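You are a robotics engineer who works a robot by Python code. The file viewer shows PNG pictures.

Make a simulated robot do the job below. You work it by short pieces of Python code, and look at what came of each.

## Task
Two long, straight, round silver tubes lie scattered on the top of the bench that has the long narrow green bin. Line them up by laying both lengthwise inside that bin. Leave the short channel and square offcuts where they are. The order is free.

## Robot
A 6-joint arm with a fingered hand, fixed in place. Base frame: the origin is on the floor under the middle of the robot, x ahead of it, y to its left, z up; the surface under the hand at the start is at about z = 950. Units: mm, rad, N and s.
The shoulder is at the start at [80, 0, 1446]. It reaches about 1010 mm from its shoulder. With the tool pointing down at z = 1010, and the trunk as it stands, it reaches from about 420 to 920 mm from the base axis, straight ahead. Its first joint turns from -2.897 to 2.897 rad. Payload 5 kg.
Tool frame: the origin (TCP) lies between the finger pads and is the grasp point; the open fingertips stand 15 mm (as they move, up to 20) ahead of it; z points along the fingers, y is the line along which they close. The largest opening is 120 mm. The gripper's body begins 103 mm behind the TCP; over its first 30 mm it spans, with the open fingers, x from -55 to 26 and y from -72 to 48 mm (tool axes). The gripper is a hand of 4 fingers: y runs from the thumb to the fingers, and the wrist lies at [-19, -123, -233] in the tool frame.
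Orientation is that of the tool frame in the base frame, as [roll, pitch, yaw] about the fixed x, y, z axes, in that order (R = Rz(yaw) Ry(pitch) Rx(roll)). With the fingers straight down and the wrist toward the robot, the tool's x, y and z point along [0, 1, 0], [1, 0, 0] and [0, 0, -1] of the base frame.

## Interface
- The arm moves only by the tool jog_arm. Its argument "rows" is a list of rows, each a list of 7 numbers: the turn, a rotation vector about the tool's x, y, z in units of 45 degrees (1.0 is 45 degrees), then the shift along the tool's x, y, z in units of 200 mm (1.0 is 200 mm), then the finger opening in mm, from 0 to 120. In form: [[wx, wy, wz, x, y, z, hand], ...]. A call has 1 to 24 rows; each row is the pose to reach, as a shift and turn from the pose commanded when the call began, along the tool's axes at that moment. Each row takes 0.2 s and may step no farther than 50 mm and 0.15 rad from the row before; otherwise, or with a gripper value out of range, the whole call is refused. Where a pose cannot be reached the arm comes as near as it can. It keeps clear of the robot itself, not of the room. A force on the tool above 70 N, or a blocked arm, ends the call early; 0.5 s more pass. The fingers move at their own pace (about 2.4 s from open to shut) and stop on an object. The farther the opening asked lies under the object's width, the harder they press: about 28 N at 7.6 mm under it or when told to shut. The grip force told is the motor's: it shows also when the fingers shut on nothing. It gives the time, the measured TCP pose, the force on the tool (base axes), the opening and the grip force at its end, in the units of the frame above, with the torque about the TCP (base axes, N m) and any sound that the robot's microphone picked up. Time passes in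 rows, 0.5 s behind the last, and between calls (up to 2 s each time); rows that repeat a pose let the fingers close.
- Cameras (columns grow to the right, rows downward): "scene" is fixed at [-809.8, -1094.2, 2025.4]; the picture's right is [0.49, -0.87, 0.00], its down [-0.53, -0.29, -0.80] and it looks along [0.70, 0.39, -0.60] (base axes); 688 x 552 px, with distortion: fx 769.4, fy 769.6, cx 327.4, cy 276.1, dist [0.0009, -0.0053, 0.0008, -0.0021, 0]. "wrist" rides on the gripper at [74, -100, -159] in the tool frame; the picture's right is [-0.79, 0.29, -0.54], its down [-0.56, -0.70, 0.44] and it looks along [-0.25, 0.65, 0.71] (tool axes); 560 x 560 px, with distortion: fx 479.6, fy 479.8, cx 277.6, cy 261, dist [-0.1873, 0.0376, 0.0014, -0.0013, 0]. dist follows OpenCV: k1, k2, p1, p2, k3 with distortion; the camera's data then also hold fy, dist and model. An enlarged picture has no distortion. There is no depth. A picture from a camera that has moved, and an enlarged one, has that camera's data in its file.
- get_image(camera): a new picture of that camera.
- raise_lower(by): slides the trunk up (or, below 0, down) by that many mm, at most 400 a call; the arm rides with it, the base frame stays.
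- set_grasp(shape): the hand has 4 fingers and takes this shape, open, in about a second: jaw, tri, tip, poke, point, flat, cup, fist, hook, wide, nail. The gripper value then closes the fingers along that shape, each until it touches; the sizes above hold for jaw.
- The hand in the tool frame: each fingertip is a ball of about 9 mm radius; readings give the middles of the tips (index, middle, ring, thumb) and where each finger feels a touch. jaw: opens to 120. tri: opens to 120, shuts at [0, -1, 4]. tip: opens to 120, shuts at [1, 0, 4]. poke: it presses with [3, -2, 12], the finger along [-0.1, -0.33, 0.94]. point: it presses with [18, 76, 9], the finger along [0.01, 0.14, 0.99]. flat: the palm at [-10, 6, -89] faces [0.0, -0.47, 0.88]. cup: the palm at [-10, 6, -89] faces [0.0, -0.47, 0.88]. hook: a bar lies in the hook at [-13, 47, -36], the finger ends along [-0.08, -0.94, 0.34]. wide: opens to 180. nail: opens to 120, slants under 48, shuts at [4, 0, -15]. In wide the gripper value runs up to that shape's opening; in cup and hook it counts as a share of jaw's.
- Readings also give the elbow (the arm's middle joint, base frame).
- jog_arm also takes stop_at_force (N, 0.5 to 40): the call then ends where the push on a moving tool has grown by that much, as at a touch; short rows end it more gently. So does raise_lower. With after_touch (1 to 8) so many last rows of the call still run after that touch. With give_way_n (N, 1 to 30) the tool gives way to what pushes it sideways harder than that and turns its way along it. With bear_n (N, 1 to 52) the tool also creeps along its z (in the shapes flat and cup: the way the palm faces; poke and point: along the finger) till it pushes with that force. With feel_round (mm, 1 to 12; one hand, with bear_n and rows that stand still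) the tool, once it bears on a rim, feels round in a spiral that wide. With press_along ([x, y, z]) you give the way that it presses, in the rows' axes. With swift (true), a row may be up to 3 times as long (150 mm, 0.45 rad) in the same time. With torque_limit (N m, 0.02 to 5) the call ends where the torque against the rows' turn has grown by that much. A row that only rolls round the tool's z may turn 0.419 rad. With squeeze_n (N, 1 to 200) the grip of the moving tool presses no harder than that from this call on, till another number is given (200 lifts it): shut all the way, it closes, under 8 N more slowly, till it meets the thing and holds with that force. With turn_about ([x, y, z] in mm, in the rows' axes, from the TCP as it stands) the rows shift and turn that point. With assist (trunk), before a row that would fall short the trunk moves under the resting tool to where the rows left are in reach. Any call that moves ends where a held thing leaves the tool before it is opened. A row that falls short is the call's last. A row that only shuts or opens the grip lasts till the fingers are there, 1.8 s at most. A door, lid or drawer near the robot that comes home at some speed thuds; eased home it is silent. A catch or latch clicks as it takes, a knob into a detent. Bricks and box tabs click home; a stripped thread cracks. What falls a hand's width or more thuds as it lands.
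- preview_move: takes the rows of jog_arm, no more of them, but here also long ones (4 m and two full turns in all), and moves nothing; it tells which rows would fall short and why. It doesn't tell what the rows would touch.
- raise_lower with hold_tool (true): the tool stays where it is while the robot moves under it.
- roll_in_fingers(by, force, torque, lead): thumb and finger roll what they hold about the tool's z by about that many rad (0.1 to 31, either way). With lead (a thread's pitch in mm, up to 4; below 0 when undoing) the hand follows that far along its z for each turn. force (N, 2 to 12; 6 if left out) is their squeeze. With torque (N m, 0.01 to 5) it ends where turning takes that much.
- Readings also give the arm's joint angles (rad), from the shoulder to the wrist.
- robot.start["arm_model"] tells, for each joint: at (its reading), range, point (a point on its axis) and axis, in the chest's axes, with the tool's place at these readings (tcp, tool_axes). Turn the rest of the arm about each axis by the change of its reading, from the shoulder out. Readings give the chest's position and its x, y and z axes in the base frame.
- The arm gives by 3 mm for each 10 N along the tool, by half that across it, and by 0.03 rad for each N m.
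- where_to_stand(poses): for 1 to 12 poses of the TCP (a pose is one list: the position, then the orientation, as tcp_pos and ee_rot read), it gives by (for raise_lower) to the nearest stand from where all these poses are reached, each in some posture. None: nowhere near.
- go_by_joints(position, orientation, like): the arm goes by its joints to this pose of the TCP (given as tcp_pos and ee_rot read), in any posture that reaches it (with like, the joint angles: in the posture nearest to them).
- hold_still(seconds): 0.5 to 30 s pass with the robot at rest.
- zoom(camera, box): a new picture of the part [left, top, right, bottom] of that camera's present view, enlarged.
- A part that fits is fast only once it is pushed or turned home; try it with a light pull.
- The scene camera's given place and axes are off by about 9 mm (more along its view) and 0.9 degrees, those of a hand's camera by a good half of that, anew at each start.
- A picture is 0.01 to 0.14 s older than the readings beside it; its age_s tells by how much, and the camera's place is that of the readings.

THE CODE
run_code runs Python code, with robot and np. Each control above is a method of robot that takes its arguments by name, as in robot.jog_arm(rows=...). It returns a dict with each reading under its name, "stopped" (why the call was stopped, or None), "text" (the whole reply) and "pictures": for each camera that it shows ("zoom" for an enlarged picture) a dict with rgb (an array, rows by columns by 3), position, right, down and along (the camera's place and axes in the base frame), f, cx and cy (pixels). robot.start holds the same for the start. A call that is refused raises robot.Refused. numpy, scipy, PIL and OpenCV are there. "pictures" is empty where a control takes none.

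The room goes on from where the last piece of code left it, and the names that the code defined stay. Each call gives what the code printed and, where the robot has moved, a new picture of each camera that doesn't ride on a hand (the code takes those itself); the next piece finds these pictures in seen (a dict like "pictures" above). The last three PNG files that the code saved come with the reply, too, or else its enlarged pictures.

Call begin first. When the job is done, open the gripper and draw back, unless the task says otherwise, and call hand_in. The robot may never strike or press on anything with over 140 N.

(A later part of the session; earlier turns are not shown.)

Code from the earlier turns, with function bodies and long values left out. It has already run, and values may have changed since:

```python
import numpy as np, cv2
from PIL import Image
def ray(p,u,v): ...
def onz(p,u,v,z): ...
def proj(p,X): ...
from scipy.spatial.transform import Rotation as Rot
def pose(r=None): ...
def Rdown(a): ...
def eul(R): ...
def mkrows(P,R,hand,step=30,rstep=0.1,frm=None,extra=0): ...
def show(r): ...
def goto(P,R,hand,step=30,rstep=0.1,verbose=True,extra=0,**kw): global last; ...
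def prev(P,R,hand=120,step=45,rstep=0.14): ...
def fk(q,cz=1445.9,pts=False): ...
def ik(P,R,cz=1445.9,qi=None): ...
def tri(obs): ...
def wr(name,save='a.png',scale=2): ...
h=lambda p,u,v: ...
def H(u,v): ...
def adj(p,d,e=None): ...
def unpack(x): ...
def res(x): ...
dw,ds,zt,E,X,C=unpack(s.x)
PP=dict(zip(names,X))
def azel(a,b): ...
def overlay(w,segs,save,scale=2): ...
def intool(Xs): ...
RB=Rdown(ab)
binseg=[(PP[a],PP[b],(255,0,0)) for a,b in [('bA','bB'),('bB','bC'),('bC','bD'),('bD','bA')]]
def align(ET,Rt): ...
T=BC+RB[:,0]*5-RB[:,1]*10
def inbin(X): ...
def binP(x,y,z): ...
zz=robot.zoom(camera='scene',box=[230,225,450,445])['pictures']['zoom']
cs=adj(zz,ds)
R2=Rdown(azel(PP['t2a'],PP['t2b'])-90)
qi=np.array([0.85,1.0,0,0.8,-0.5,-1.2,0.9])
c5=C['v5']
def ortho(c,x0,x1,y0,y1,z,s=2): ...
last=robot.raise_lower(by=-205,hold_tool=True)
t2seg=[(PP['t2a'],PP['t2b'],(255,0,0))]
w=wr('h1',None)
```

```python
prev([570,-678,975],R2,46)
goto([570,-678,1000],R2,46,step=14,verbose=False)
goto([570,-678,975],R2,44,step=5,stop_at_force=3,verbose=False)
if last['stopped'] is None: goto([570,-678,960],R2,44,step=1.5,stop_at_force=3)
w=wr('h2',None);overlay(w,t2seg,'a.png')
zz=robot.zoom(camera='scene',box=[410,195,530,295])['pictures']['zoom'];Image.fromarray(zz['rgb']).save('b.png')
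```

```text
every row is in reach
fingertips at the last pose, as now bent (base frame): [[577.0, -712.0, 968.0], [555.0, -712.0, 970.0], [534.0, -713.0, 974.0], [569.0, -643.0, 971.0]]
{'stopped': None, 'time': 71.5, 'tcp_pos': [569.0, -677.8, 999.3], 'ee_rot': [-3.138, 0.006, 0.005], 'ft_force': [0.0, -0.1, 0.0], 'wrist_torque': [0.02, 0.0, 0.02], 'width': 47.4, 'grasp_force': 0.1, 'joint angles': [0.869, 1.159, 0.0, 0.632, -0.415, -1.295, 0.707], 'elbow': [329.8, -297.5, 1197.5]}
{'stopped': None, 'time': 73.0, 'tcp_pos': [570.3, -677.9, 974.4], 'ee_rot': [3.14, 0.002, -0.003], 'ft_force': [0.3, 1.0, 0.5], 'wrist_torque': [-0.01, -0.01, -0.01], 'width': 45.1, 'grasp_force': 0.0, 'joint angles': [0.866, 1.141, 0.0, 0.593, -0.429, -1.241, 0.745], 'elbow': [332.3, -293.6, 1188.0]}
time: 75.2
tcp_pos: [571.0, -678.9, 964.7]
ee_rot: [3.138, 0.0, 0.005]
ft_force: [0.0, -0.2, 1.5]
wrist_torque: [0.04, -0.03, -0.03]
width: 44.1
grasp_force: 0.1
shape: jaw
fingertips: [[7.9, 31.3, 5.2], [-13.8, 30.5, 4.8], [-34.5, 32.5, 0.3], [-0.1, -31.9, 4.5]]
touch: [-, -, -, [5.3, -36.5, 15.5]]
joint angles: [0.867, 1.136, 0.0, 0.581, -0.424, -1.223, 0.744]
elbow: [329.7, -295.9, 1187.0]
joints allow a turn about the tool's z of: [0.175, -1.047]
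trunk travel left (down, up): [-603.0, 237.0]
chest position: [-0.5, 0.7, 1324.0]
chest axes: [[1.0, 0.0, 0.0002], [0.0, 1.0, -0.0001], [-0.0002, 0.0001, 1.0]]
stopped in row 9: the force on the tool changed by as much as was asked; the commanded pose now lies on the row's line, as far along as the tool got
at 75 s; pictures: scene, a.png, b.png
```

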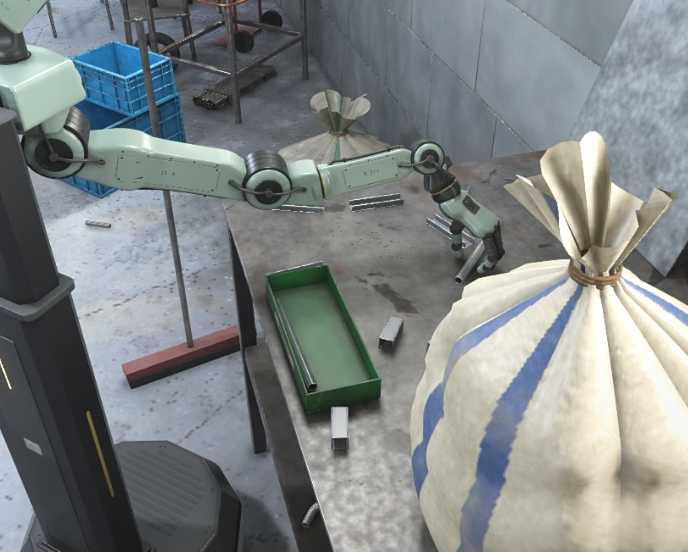

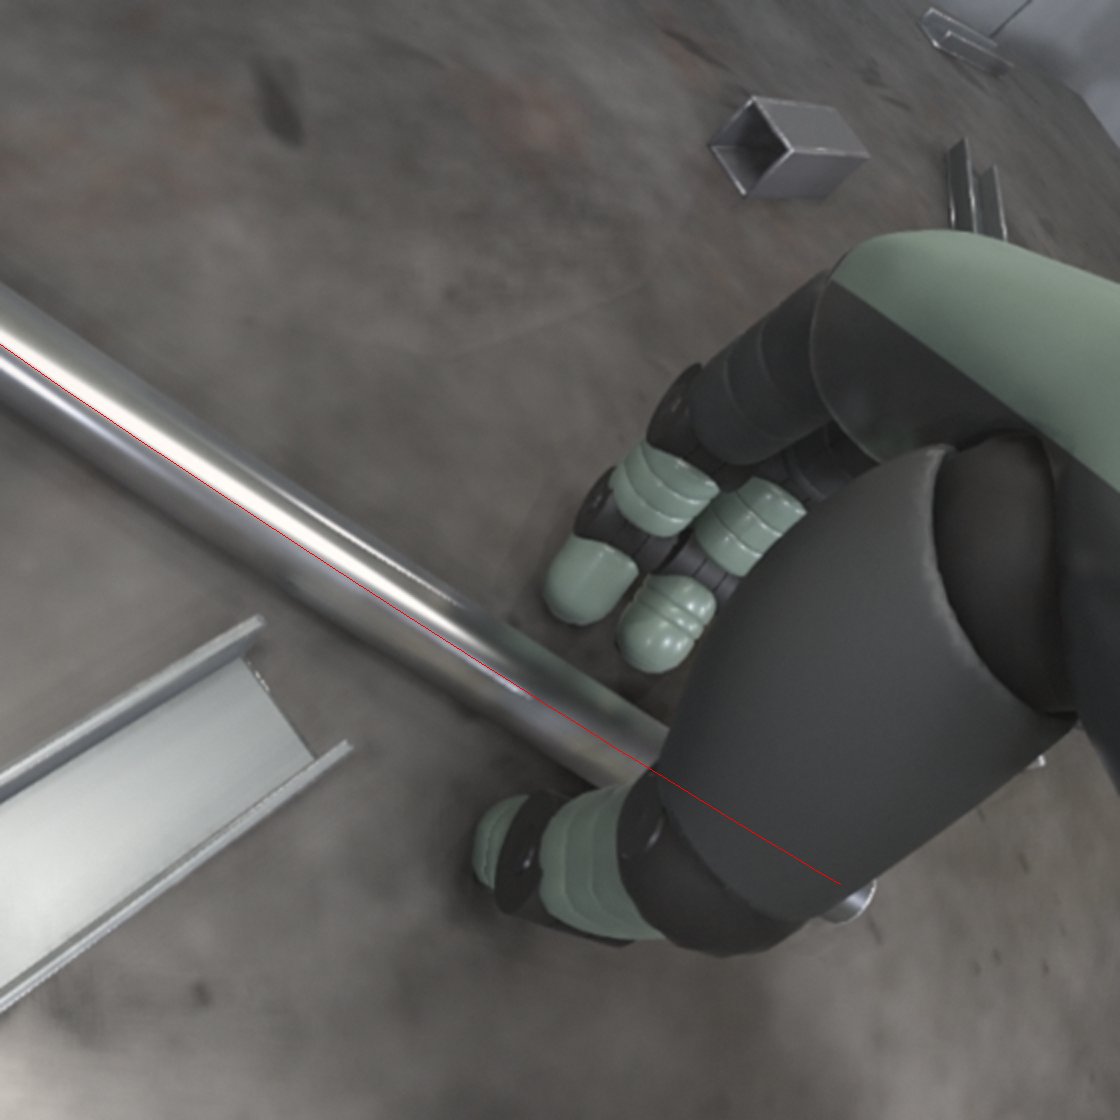

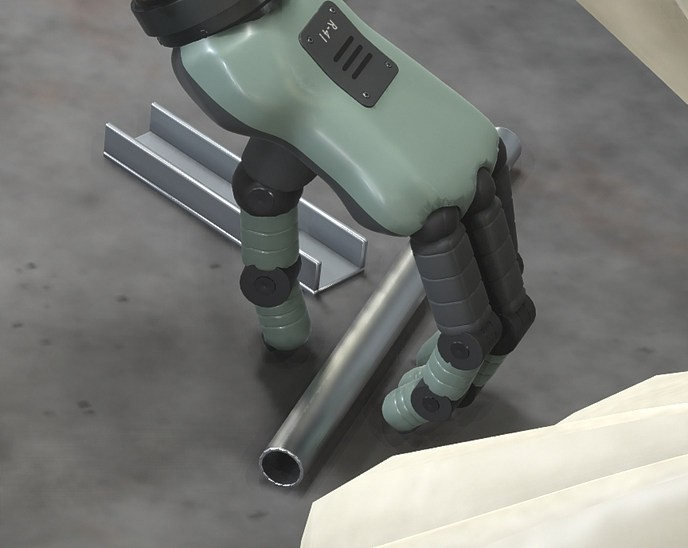

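```python
last=robot.jog_arm(rows=[[0,0,0,0,0,-0.8/200,o] for o in [36,28,22,16,8,0,0,0]],squeeze_n=14);print(last['text'])
p,R=pose()
last=robot.jog_arm(rows=[[0,0,0,0,0,-1.5/200,0]]+[[0,0,0,-55*k/14/200,0,-1.5/200,0] for k in range(1,15)],stop_at_force=8);print(last['text'])
w=wr('h3',None);overlay(w,t2seg,'a.png')
zz=robot.zoom(camera='scene',box=[400,205,520,305])['pictures']['zoom'];Image.fromarray(zz['rgb']).save('b.png')
```

```text
time: 77.5
tcp_pos: [570.3, -678.8, 965.5]
ee_rot: [3.139, -0.001, 0.005]
ft_force: [0.4, -1.3, 2.7]
mean force: [0.44, -0.44, 1.62]
wrist_torque: [0.02, 0.02, 0.04]
width: 21.0
grasp_force: 14.3
shape: jaw
fingertips: [[8.0, 19.4, 5.2], [-14.5, 20.2, 4.3], [-35.3, 18.8, 0.0], [1.0, -13.9, 1.9]]
touch: [[6.5, 12.4, 4.9], [-15.7, 11.6, 3.9], [-35.4, 12.1, 3.3], [1.6, -7.2, 3.8]]
joint angles: [0.867, 1.131, 0.0, 0.595, -0.424, -1.229, 0.738]
elbow: [328.8, -292.5, 1186.2]
joints allow a turn about the tool's z of: [0.175, -1.047]
trunk travel left (down, up): [-603.0, 237.0]
chest position: [-0.4, 0.5, 1324.0]
chest axes: [[1.0, 0.0, 0.0001], [0.0, 1.0, 0.0001], [-0.0001, -0.0001, 1.0]]
time: 81.0
tcp_pos: [514.5, -679.7, 968.4]
ee_rot: [3.139, 0.001, 0.005]
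ft_force: [0.5, -0.6, -1.2]
wrist_torque: [0.0, -0.02, 0.0]
width: 19.3
grasp_force: 14.1
shape: jaw
fingertips: [[8.2, 17.6, 5.0], [-13.3, 18.2, 4.8], [-35.6, 18.9, 0.5], [1.0, -13.9, 1.9]]
touch: [[7.8, 11.4, 5.6], [-13.3, 11.8, 5.0], [-35.3, 10.7, 4.4], [1.0, -6.8, 3.8]]
joint angles: [0.929, 0.976, 0.0, 0.923, -0.375, -1.367, 0.613]
elbow: [293.8, -289.0, 1126.7]
joints allow a turn about the tool's z of: [0.524, -1.222]
trunk travel left (down, up): [-603.0, 237.0]
chest position: [-0.2, 0.2, 1324.0]
chest axes: [[1.0, 0.0, -0.0001], [0.0, 1.0, 0.0003], [0.0001, -0.0003, 1.0]]
at 81 s; pictures: scene, a.png, b.png
```

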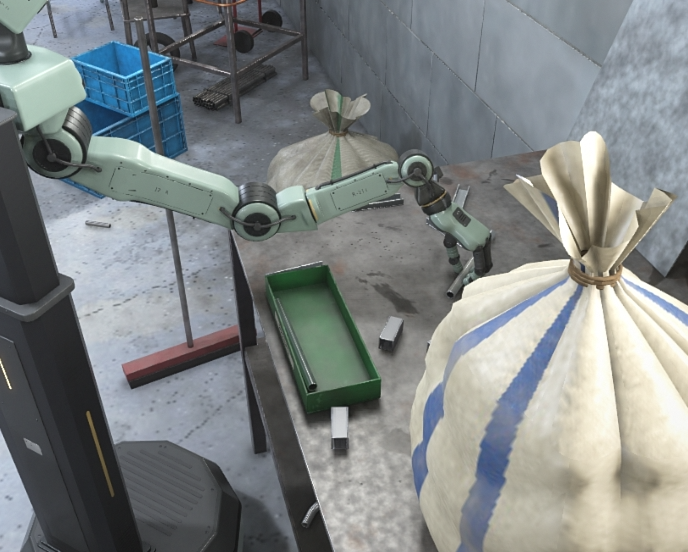

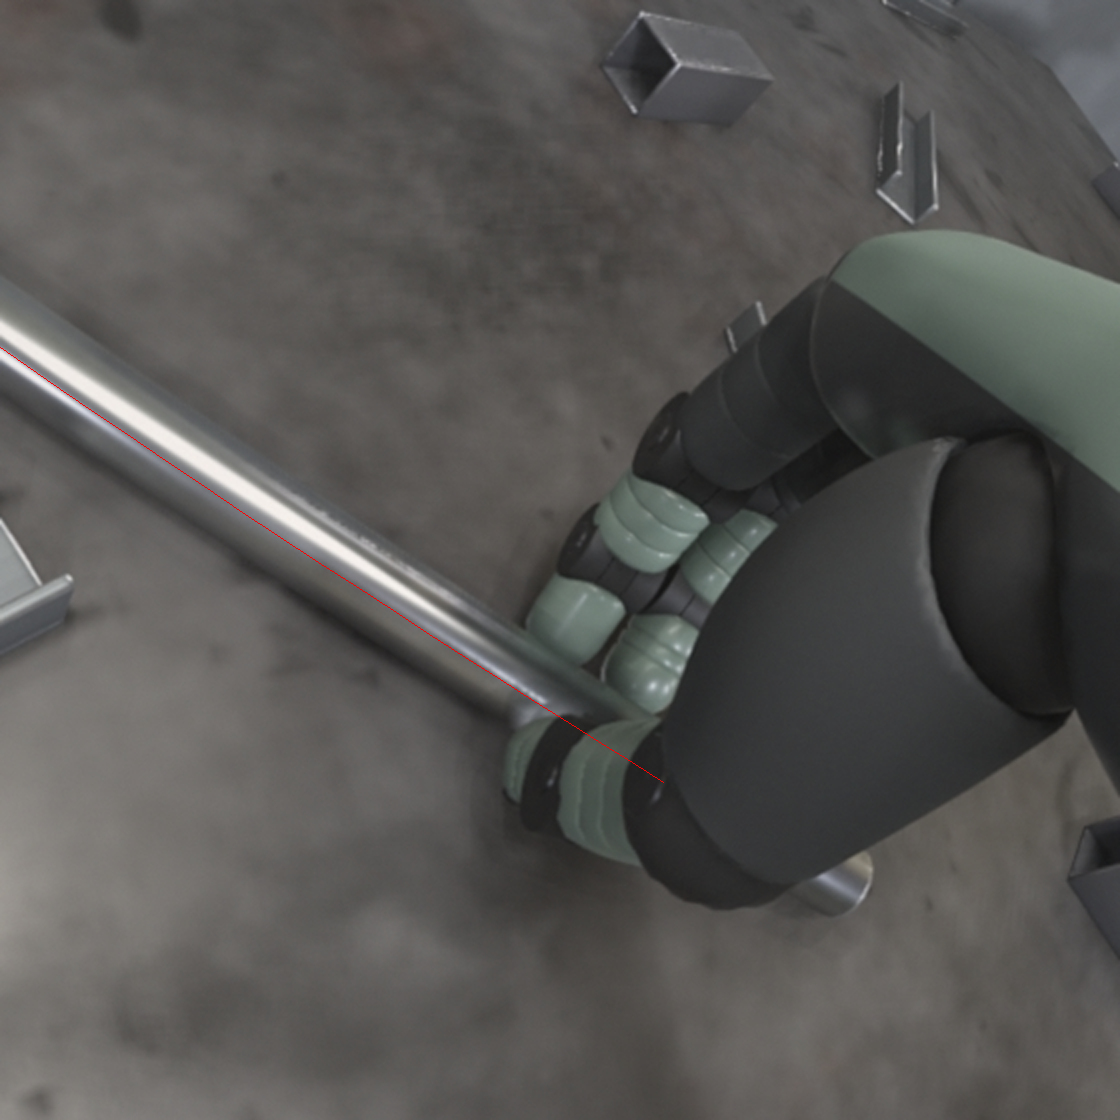

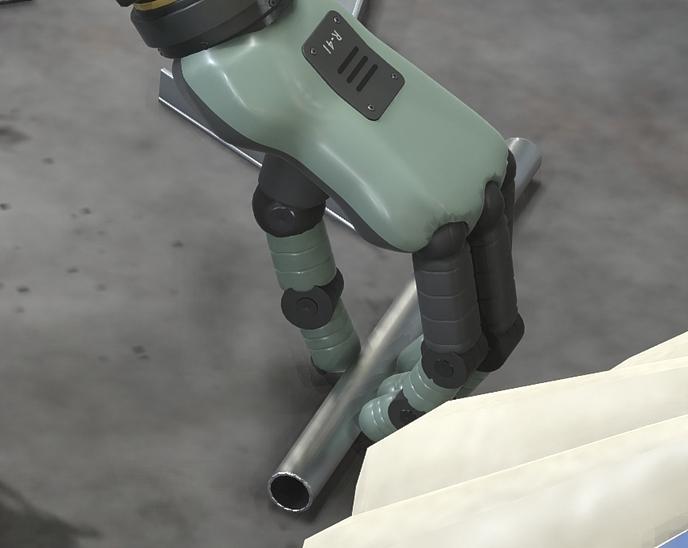

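```python
last=robot.jog_arm(rows=[[0,0,0,0,0,k/200,0] for k in [1,2,2]]+[[0,0,0,0,0,2/200,o] for o in [14,18,22,26,32,38,44,44,44]]);show(last)
p,R=pose()
goto([p[0],p[1],972],R2,44,step=3,verbose=False)
goto([560,-679,972],R2,44,step=8,stop_at_force=4,verbose=False)
w=wr('h4',None);sh=np.array([-55.5,-1.5,0]);overlay(w,[(PP['t2a']+sh,PP['t2b']+sh,(255,0,0))],'a.png')
zz=robot.zoom(camera='scene',box=[400,205,520,305])['pictures']['zoom'];Image.fromarray(zz['rgb']).save('b.png')
```

```text
{'stopped': None, 'time': 84.4, 'tcp_pos': [515.6, -680.2, 965.4], 'ee_rot': [3.139, 0.001, 0.005], 'ft_force': [-0.4, 0.5, 0.3], 'wrist_torque': [0.01, 0.0, 0.01], 'width': 43.7, 'grasp_force': 0.1, 'joint angles': [0.929, 0.974, 0.0, 0.922, -0.375, -1.363, 0.614], 'elbow': [294.5, -288.2, 1127.0]}
{'stopped': None, 'time': 85.3, 'tcp_pos': [514.8, -679.6, 970.7], 'ee_rot': [-3.14, -0.008, 0.005], 'ft_force': [-0.5, -0.1, -0.4], 'wrist_torque': [0.03, -0.03, 0.0], 'width': 43.8, 'grasp_force': 0.0, 'joint angles': [0.932, 0.976, 0.0, 0.935, -0.365, -1.377, 0.609], 'elbow': [295.4, -287.0, 1127.4]}
{'stopped': None, 'time': 87.6, 'tcp_pos': [560.8, -678.5, 973.3], 'ee_rot': [3.14, 0.001, 0.003], 'ft_force': [-0.1, 0.6, 0.0], 'wrist_torque': [0.01, 0.01, -0.01], 'width': 43.8, 'grasp_force': 0.1, 'joint angles': [0.88, 1.103, 0.0, 0.675, -0.414, -1.276, 0.707], 'elbow': [320.0, -291.0, 1175.0]}
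at 88 s; pictures: scene, a.png, b.png
```

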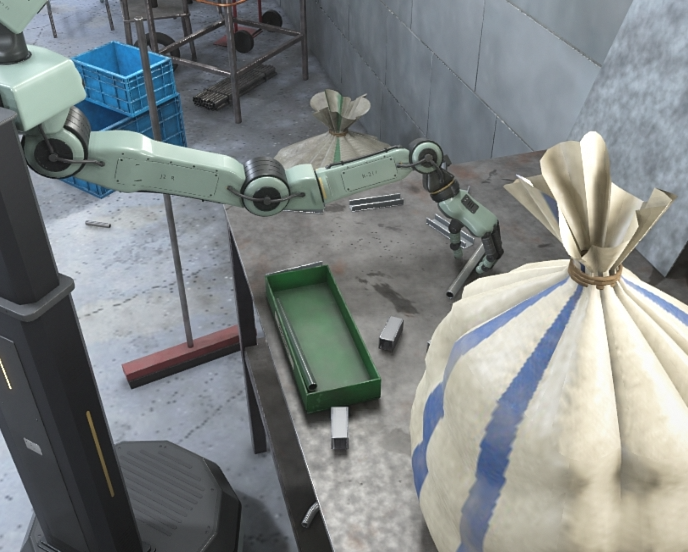

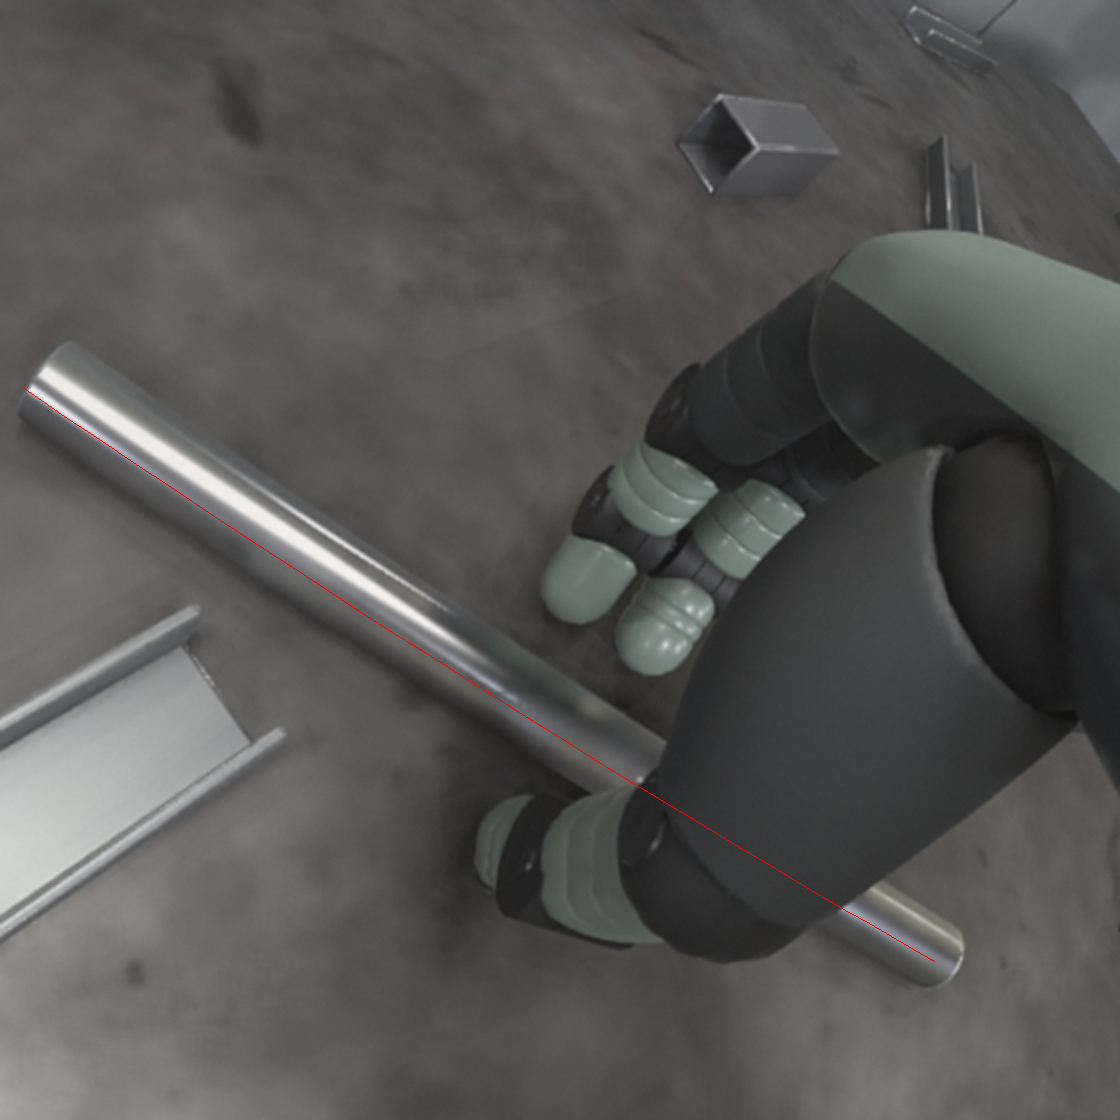

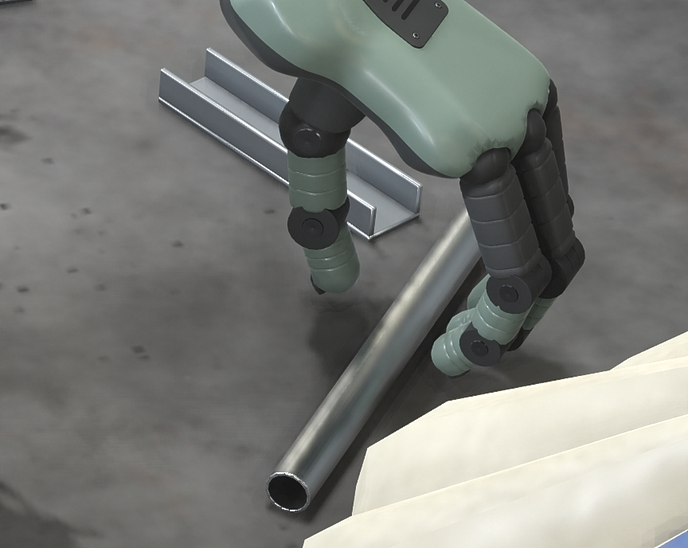

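```python
cw=adj(w,dw);Ea=onz(cw,*H(45,381),960);Eb=onz(cw,*H(941,958),960);print(Ea,Eb,(Ea+Eb)/2)
m=(Ea+Eb)/2
goto([m[0],m[1]+2,960],R2,44,step=1.5,stop_at_force=3,verbose=False)
last=robot.jog_arm(rows=[[0,0,0,0,0,-0.4/200,o] for o in [36,28,22,16,8,0,0,0]],squeeze_n=18);print(last['text'])
p,R=pose()
goto(p+[0,0,20],R2,0,step=4,extra=4)
w=wr('h5','a.png')
zz=robot.zoom(camera='scene',box=[400,205,520,305])['pictures']['zoom'];Image.fromarray(zz['rgb']).save('b.png')
```

```text
[ 687.275 -685.017  960.   ] [ 426.746 -683.712  960.   ] [ 557.01  -684.364  960.   ]
{'stopped': "stopped in row 9: the force on the tool changed by as much as was asked; the commanded pose now lies on the row's line, as far along as the tool got", 'time': 89.8, 'tcp_pos': [558.1, -680.6, 964.7], 'ee_rot': [3.14, 0.0, 0.003], 'ft_force': [-0.1, -0.6, 0.8], 'wrist_torque': [-0.02, -0.01, 0.01], 'width': 44.2, 'grasp_force': 0.1, 'joint angles': [0.883, 1.1, 0.0, 0.658, -0.414, -1.255, 0.712], 'elbow': [321.6, -293.5, 1173.3]}
time: 91.0
tcp_pos: [556.9, -680.7, 965.5]
ee_rot: [3.138, 0.0, 0.003]
ft_force: [0.1, -0.3, 2.9]
wrist_torque: [0.01, 0.01, -0.01]
width: 25.6
grasp_force: 18.3
shape: jaw
fingertips: [[7.8, 19.2, 3.8], [-14.8, 20.1, 3.9], [-35.2, 20.3, 0.9], [0.7, -13.8, 1.7]]
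touch: [[8.5, 13.0, 3.2], [-13.6, 12.4, 2.6], [-36.4, 11.8, 2.8], [1.3, -5.3, 1.7]]
joint angles: [0.883, 1.101, 0.0, 0.656, -0.414, -1.253, 0.712]
elbow: [319.9, -293.1, 1172.0]
joints allow a turn about the tool's z of: [0.175, -1.047]
trunk travel left (down, up): [-603.0, 237.0]
chest position: [-0.4, 0.4, 1324.0]
chest axes: [[1.0, 0.0, 0.0001], [0.0, 1.0, 0.0001], [-0.0001, -0.0001, 1.0]]
stopped in row 2: the held thing left the tool; the commanded pose is now the measured one
time: 92.9
tcp_pos: [559.2, -680.6, 984.3]
ee_rot: [-3.141, 0.001, 0.003]
ft_force: [0.7, -0.3, -1.8]
mean force: [0.24, 0.0, -1.45]
wrist_torque: [-0.03, 0.02, 0.02]
width: 19.1
grasp_force: 18.0
shape: jaw
fingertips: [[7.7, 18.0, 4.0], [-14.2, 17.8, 4.4], [-35.8, 17.2, 1.3], [0.5, -14.1, 2.1]]
touch: [[8.1, 12.2, 4.5], [-12.9, 10.6, 5.0], [-35.7, 10.7, 6.1], [0.8, -7.4, 3.7]]
joint angles: [0.881, 1.112, 0.0, 0.688, -0.408, -1.295, 0.695]
elbow: [320.3, -295.5, 1176.3]
joints allow a turn about the tool's z of: [0.175, -1.047]
trunk travel left (down, up): [-603.0, 237.0]
chest position: [-0.1, 0.1, 1324.0]
chest axes: [[1.0, 0.0, -0.0002], [0.0, 1.0, 0.0004], [0.0002, -0.0004, 1.0]]
at 93 s; pictures: scene, a.png, b.png
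```

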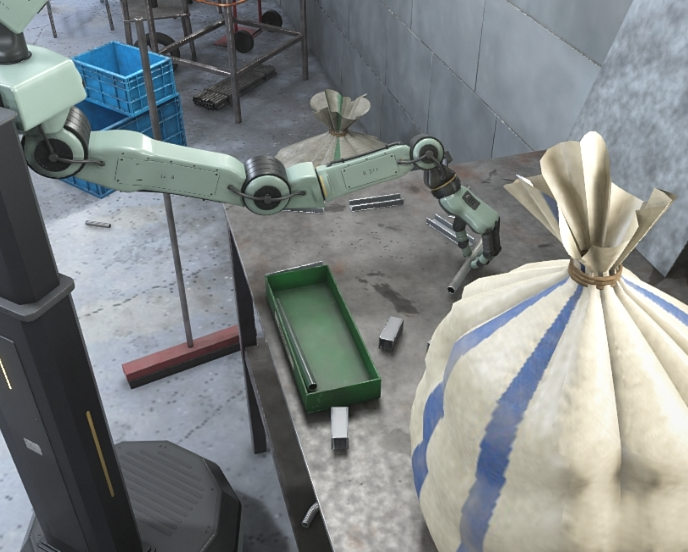

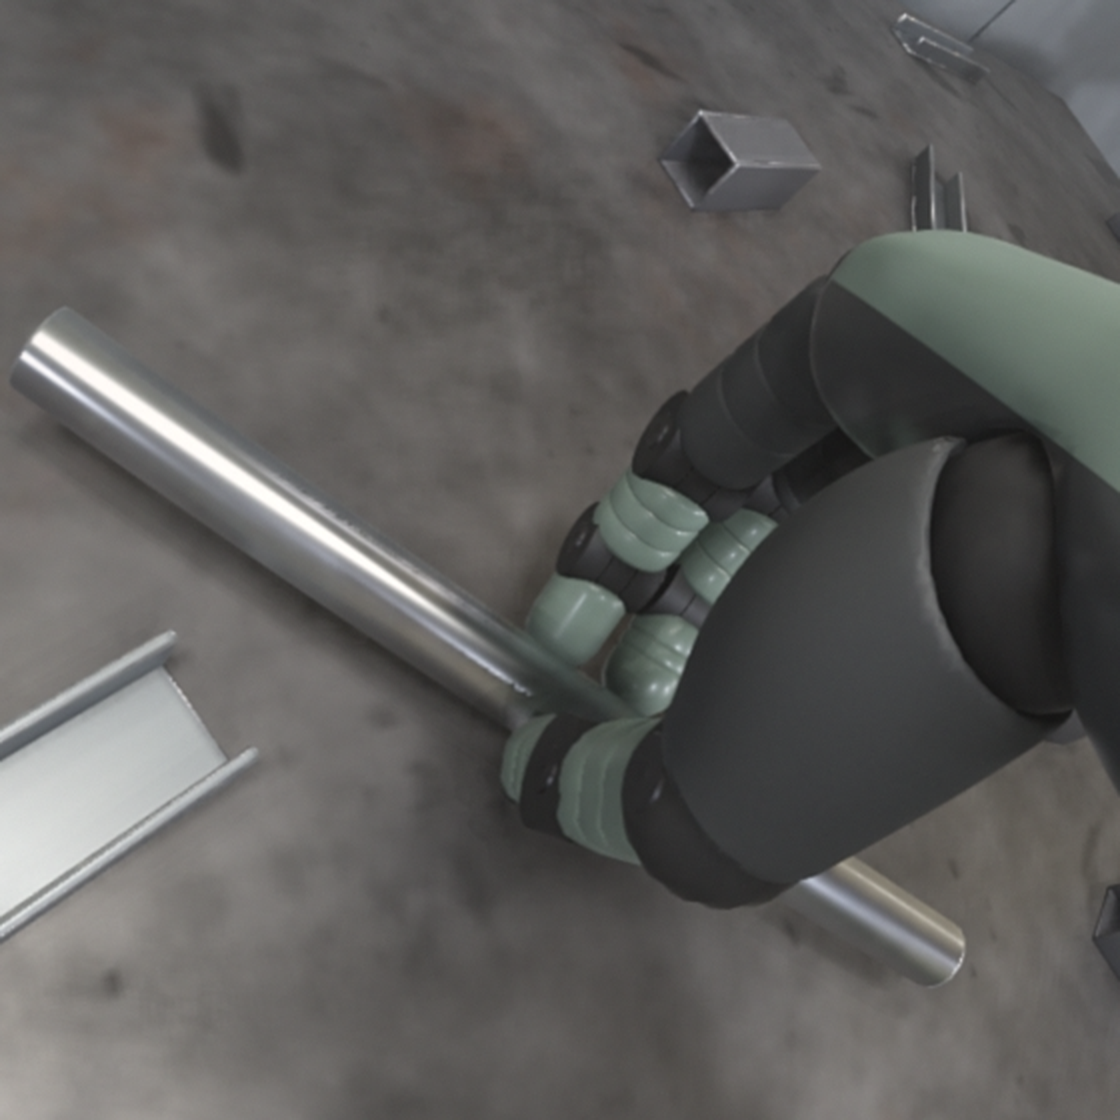

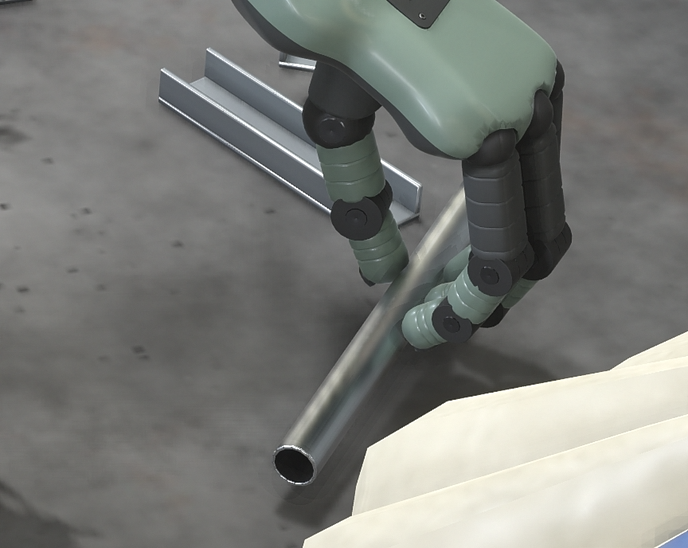

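```python
p,R=pose()
goto([p[0],p[1],1030],R2,0,step=10,verbose=False)
goto([470,-630,1060],Rdown(-80),0,step=15,rstep=0.04,verbose=False)
last=robot.raise_lower(by=200,hold_tool=True);print(last['text'])
assert last['width']>15
T=binP(3,-6,1060)
prev(T,RB,0)
goto(T,RB,0,step=16,rstep=0.05,extra=2)
zz=robot.zoom(camera='scene',box=[230,225,450,445])['pictures']['zoom'];Image.fromarray(zz['rgb']).save('b.png')
w=wr('q1',None);overlay(w,binseg,'a.png')
```

```text
{'stopped': None, 'time': 94.4, 'tcp_pos': [557.4, -681.0, 1030.0], 'ee_rot': [3.14, 0.001, 0.003], 'ft_force': [0.4, 0.9, -2.0], 'wrist_torque': [0.04, 0.0, 0.0], 'width': 19.1, 'grasp_force': 18.0, 'joint angles': [0.883, 1.147, 0.0, 0.749, -0.398, -1.382, 0.654], 'elbow': [325.5, -299.1, 1192.9]}
{'stopped': None, 'time': 96.4, 'tcp_pos': [469.2, -632.2, 1060.9], 'ee_rot': [-3.139, -0.004, 0.176], 'ft_force': [0.0, -0.2, -2.2], 'wrist_torque': [0.05, 0.01, 0.0], 'width': 18.9, 'grasp_force': 18.1, 'joint angles': [0.976, 0.888, 0.0, 1.41, -0.244, -1.689, 0.314], 'elbow': [271.2, -280.6, 1095.8]}
time: 97.7
tcp_pos: [469.7, -632.0, 1060.4]
ee_rot: [-3.138, -0.004, 0.176]
ft_force: [0.5, 0.5, -0.4]
wrist_torque: [0.01, -0.04, -0.01]
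width: 3.7
grasp_force: 0.1
shape: jaw
fingertips: [[7.8, 12.3, 4.6], [-14.1, 10.9, 4.7], [-34.6, 8.1, 0.7], [-0.6, -10.5, 3.8]]
joint angles: [0.976, 0.86, 0.0, 1.401, -0.244, -1.658, 0.323]
elbow: [268.5, -274.2, 1108.8]
trunk travel left (down, up): [-621.0, 219.0]
chest position: [-0.0, -0.5, 1343.5]
chest axes: [[1.0, 0.0, -0.0003], [0.0, 1.0, 0.0004], [0.0003, -0.0004, 1.0]]
stopped: the held thing left the tool; the commanded pose is now the measured one
Traceback (most recent call last):
  File "code31", line 6, in <module>
    assert last['width']>15
           ^^^^^^^^^^^^^^^^
AssertionError
at 98 s; pictures: scene
```

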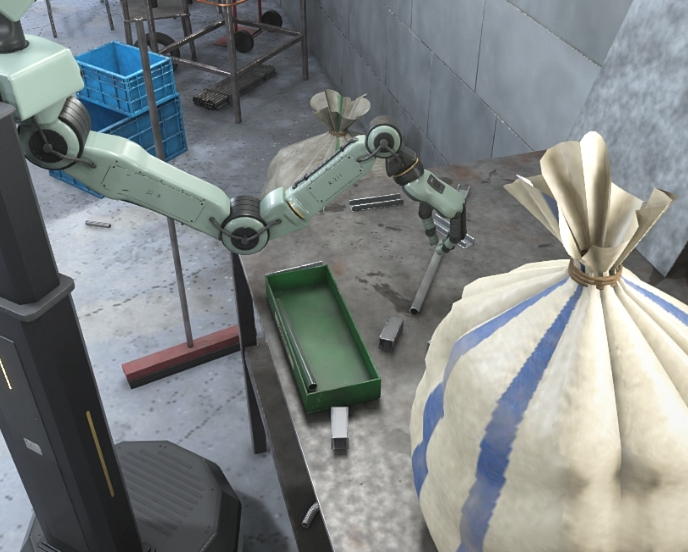

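```python
last=robot.hold_still(seconds=2);print(last['text'])
zz=robot.zoom(camera='scene',box=[340,200,520,360])['pictures']['zoom'];Image.fromarray(zz['rgb']).save('b.png')
w=wr('f1','a.png')
```

```text
time: 99.7
tcp_pos: [469.4, -631.8, 1060.4]
ee_rot: [-3.138, -0.004, 0.176]
ft_force: [-0.4, 0.6, 0.1]
mean force: [0.12, -0.12, -0.19]
wrist_torque: [-0.02, 0.03, -0.02]
width: 0.1
grasp_force: 17.7
shape: jaw
fingertips: [[8.5, 7.2, 5.0], [-14.9, 2.2, 3.2], [-34.6, 6.0, -0.2], [-0.6, -4.2, 3.5]]
joint angles: [0.976, 0.86, 0.0, 1.401, -0.244, -1.658, 0.323]
elbow: [268.5, -274.2, 1108.8]
trunk travel left (down, up): [-621.0, 219.0]
chest position: [-0.2, -0.2, 1343.6]
chest axes: [[1.0, 0.0, -0.0001], [0.0, 1.0, 0.0002], [0.0001, -0.0002, 1.0]]
at 102 s; pictures: scene, b.png, a.png
```

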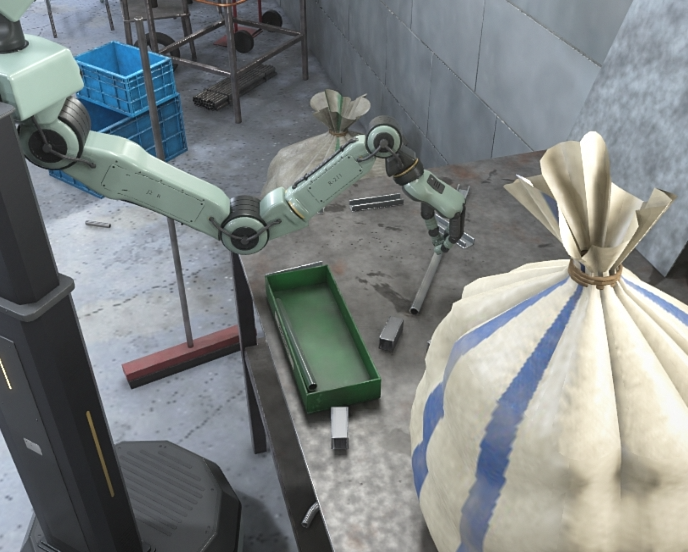

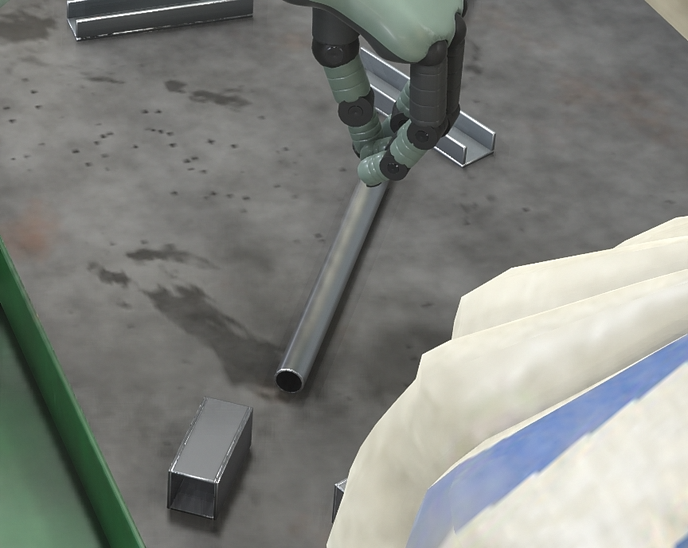

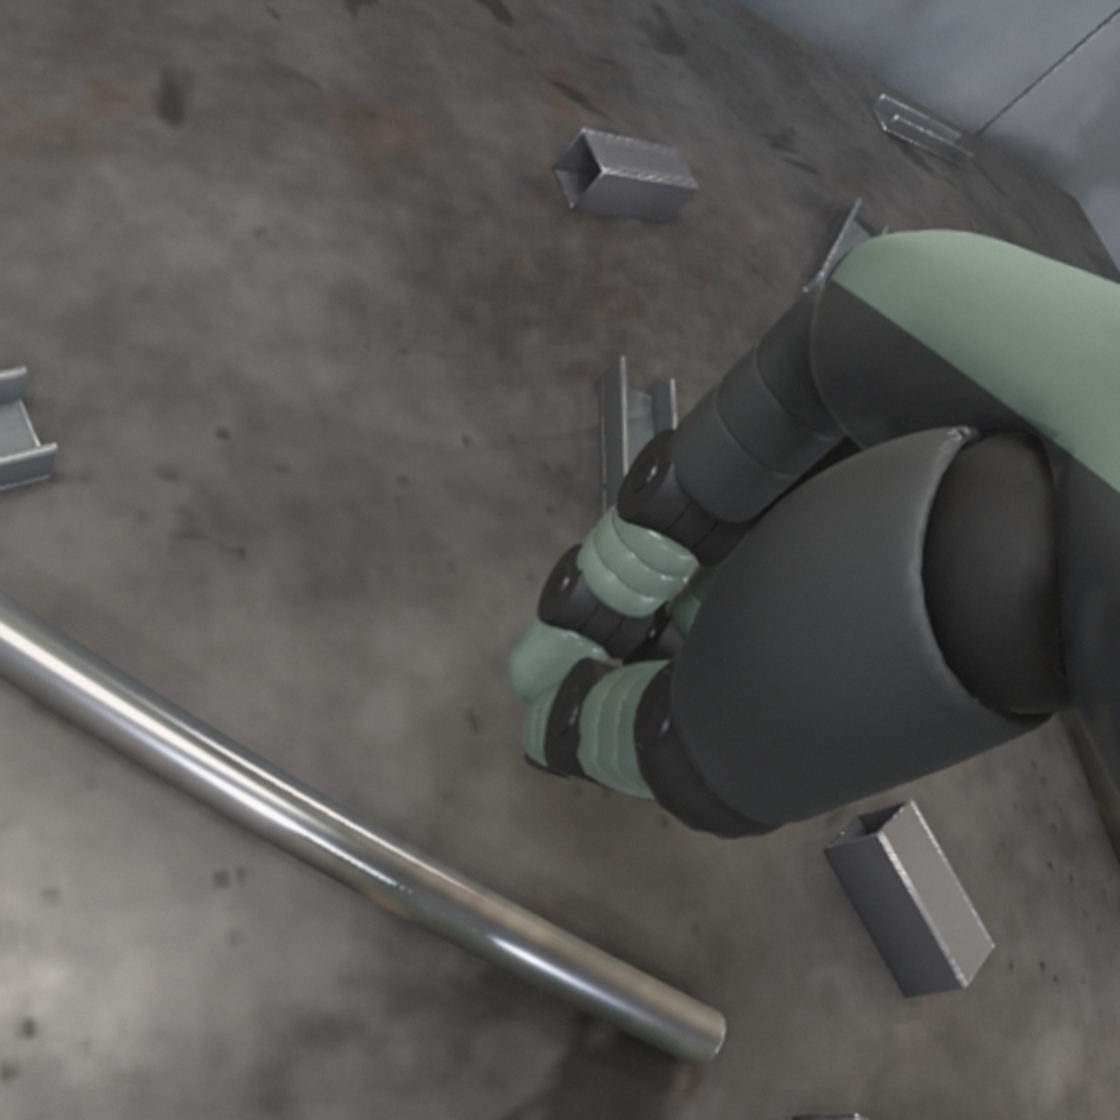

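```python
cw=adj(w,dw);cs=adj(zz,ds)
Eb,e=tri([(cw,*H(712,1037)),(cs,289,380)]);print(Eb,e,onz(cw,*H(712,1037),960),onz(cw,*H(0,635),960))
last=robot.jog_arm(rows=[[0,0,0,0,0,0,60]]);
last=robot.raise_lower(by=180,hold_tool=True);show(last)
tiles=[]
for sh in ['tri','nail']:
    last=robot.set_grasp(shape=sh);print(sh,last['width'],last['fingertips'])
    for o in [48,34,19]:
        last=robot.jog_arm(rows=[[0,0,0,0,0,0,o]]*3);print(sh,o,last['width'],last['fingertips'])
        zz=robot.zoom(camera='scene',box=[395,185,495,275])['pictures']['zoom'];tiles.append(cv2.resize(zz['rgb'],(500,450),interpolation=cv2.INTER_AREA))
Image.fromarray(np.vstack([np.hstack(tiles[:3]),np.hstack(tiles[3:])])).save('a.png')
w=wr('f2','b.png')
```

```text
[ 342.375 -638.44   962.053] [0.7, 0.7] [ 341.177 -640.026  960.   ] [ 583.231 -598.275  960.   ]
{'stopped': None, 'time': 107.9, 'tcp_pos': [469.6, -631.8, 1059.2], 'ee_rot': [-3.138, -0.004, 0.176], 'ft_force': [0.6, -0.9, 0.2], 'wrist_torque': [0.02, 0.01, 0.02], 'width': 58.3, 'grasp_force': 0.0, 'joint angles': [0.976, 0.674, 0.0, 1.204, -0.255, -1.286, 0.417], 'elbow': [241.2, -236.3, 1227.4]}
tri 112.4 [[11.1, 67.7, 3.9], [-11.3, 68.9, 5.3], [-32.7, -9.2, -62.4], [-0.8, -68.5, 2.1]]
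tri 48 47.9 [[10.3, 33.2, 4.3], [-10.8, 33.6, 4.6], [-33.4, -7.6, -66.1], [0.7, -34.5, 3.0]]
tri 34 33.7 [[11.3, 25.5, 4.4], [-11.5, 26.0, 4.9], [-33.4, -7.6, -66.1], [0.7, -27.0, 2.7]]
tri 19 18.1 [[11.6, 18.3, 3.7], [-10.9, 17.9, 4.7], [-33.4, -7.6, -66.1], [-0.4, -18.7, 3.8]]
nail 109.4 [[1.1, 67.6, 4.6], [-11.0, -4.7, -53.4], [-33.4, -7.6, -66.1], [-0.3, -68.4, 3.6]]
nail 48 26.5 [[3.4, 22.8, -11.7], [-11.3, -5.1, -60.3], [-32.5, -9.7, -68.9], [3.5, -22.6, -17.3]]
nail 34 34.4 [[3.4, 26.3, -15.1], [-12.3, -4.0, -56.2], [-33.1, -7.5, -65.0], [2.6, -26.4, -17.1]]
nail 19 18.8 [[3.8, 19.0, -14.2], [-11.7, -4.4, -55.1], [-33.2, -8.1, -65.1], [3.2, -19.5, -16.0]]
at 121 s; pictures: scene, a.png, b.png
```

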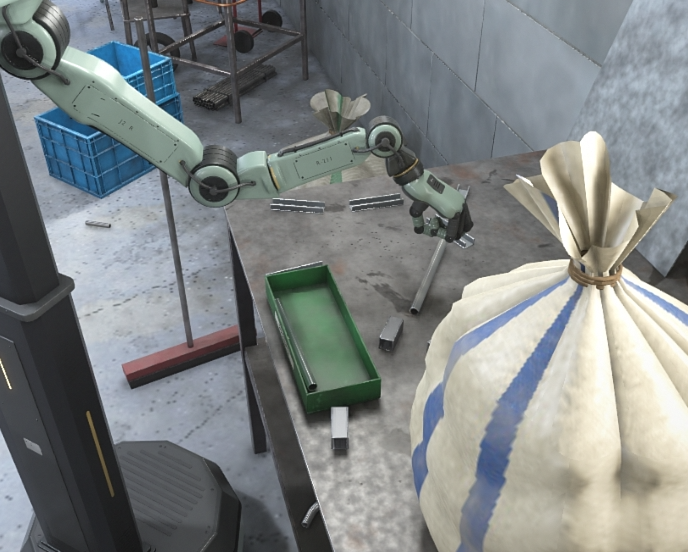

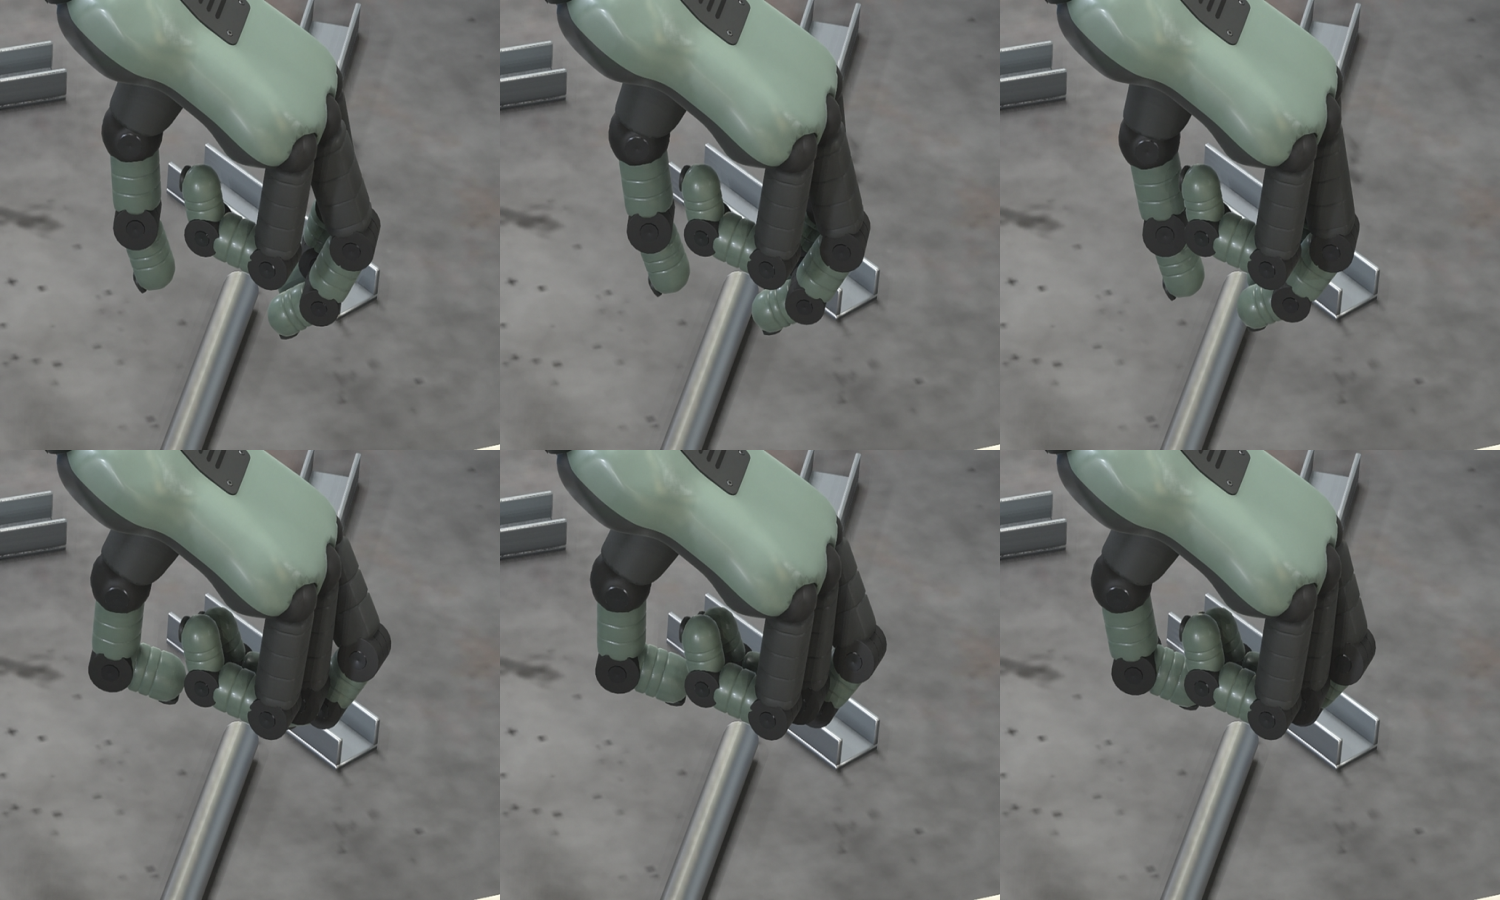

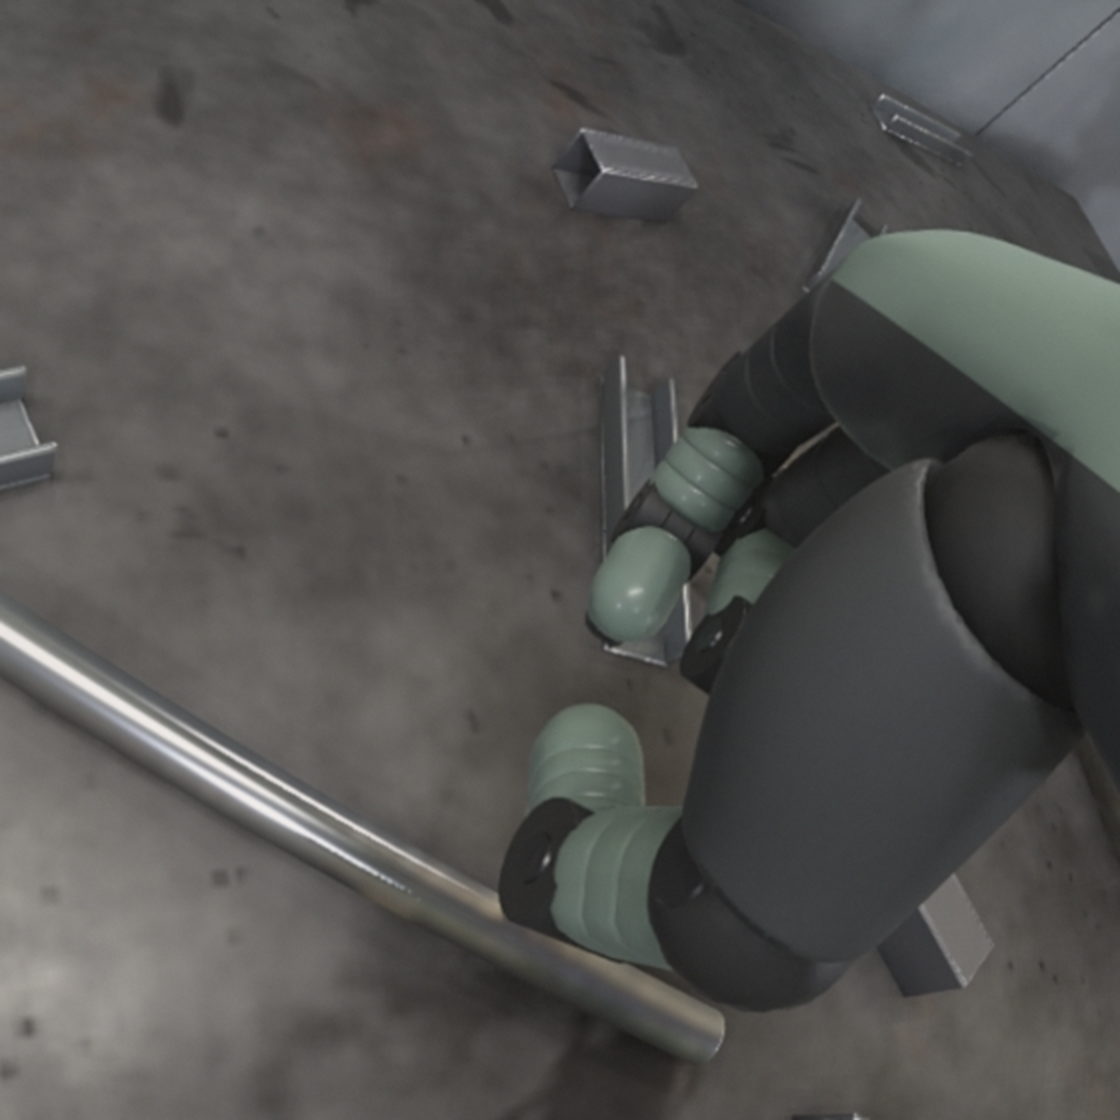

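```python
last=robot.set_grasp(shape='tri')
def Rtilt(R,rx=0,ry=0): return R@Rot.from_rotvec(np.radians([rx,ry,0])).as_matrix()
R3=Rdown(9.8-90)
print(Rtilt(R3,-3)@[0,-20,0])
goto([469.6,-616,1000],R3,44,step=10,extra=5,verbose=False)
Ea=np.array([341.5,-639.5,960])+260*R3[:,0];Eb=np.array([341.5,-639.5,960])
w=wr('k1',None);overlay(w,[(Ea,Eb,(255,0,0))],'a.png')
```

```text
[-3.4   19.681 -1.047]
{'stopped': None, 'time': 124.5, 'tcp_pos': [470.0, -615.0, 999.8], 'ee_rot': [-3.141, 0.003, 0.168], 'ft_force': [0.2, -0.1, -0.7], 'wrist_torque': [0.05, 0.05, -0.04], 'width': 43.7, 'grasp_force': 0.0, 'joint angles': [0.956, 0.616, 0.0, 1.131, -0.29, -1.168, 0.478], 'elbow': [234.6, -218.5, 1212.0]}
at 125 s; pictures: scene, a.png
```

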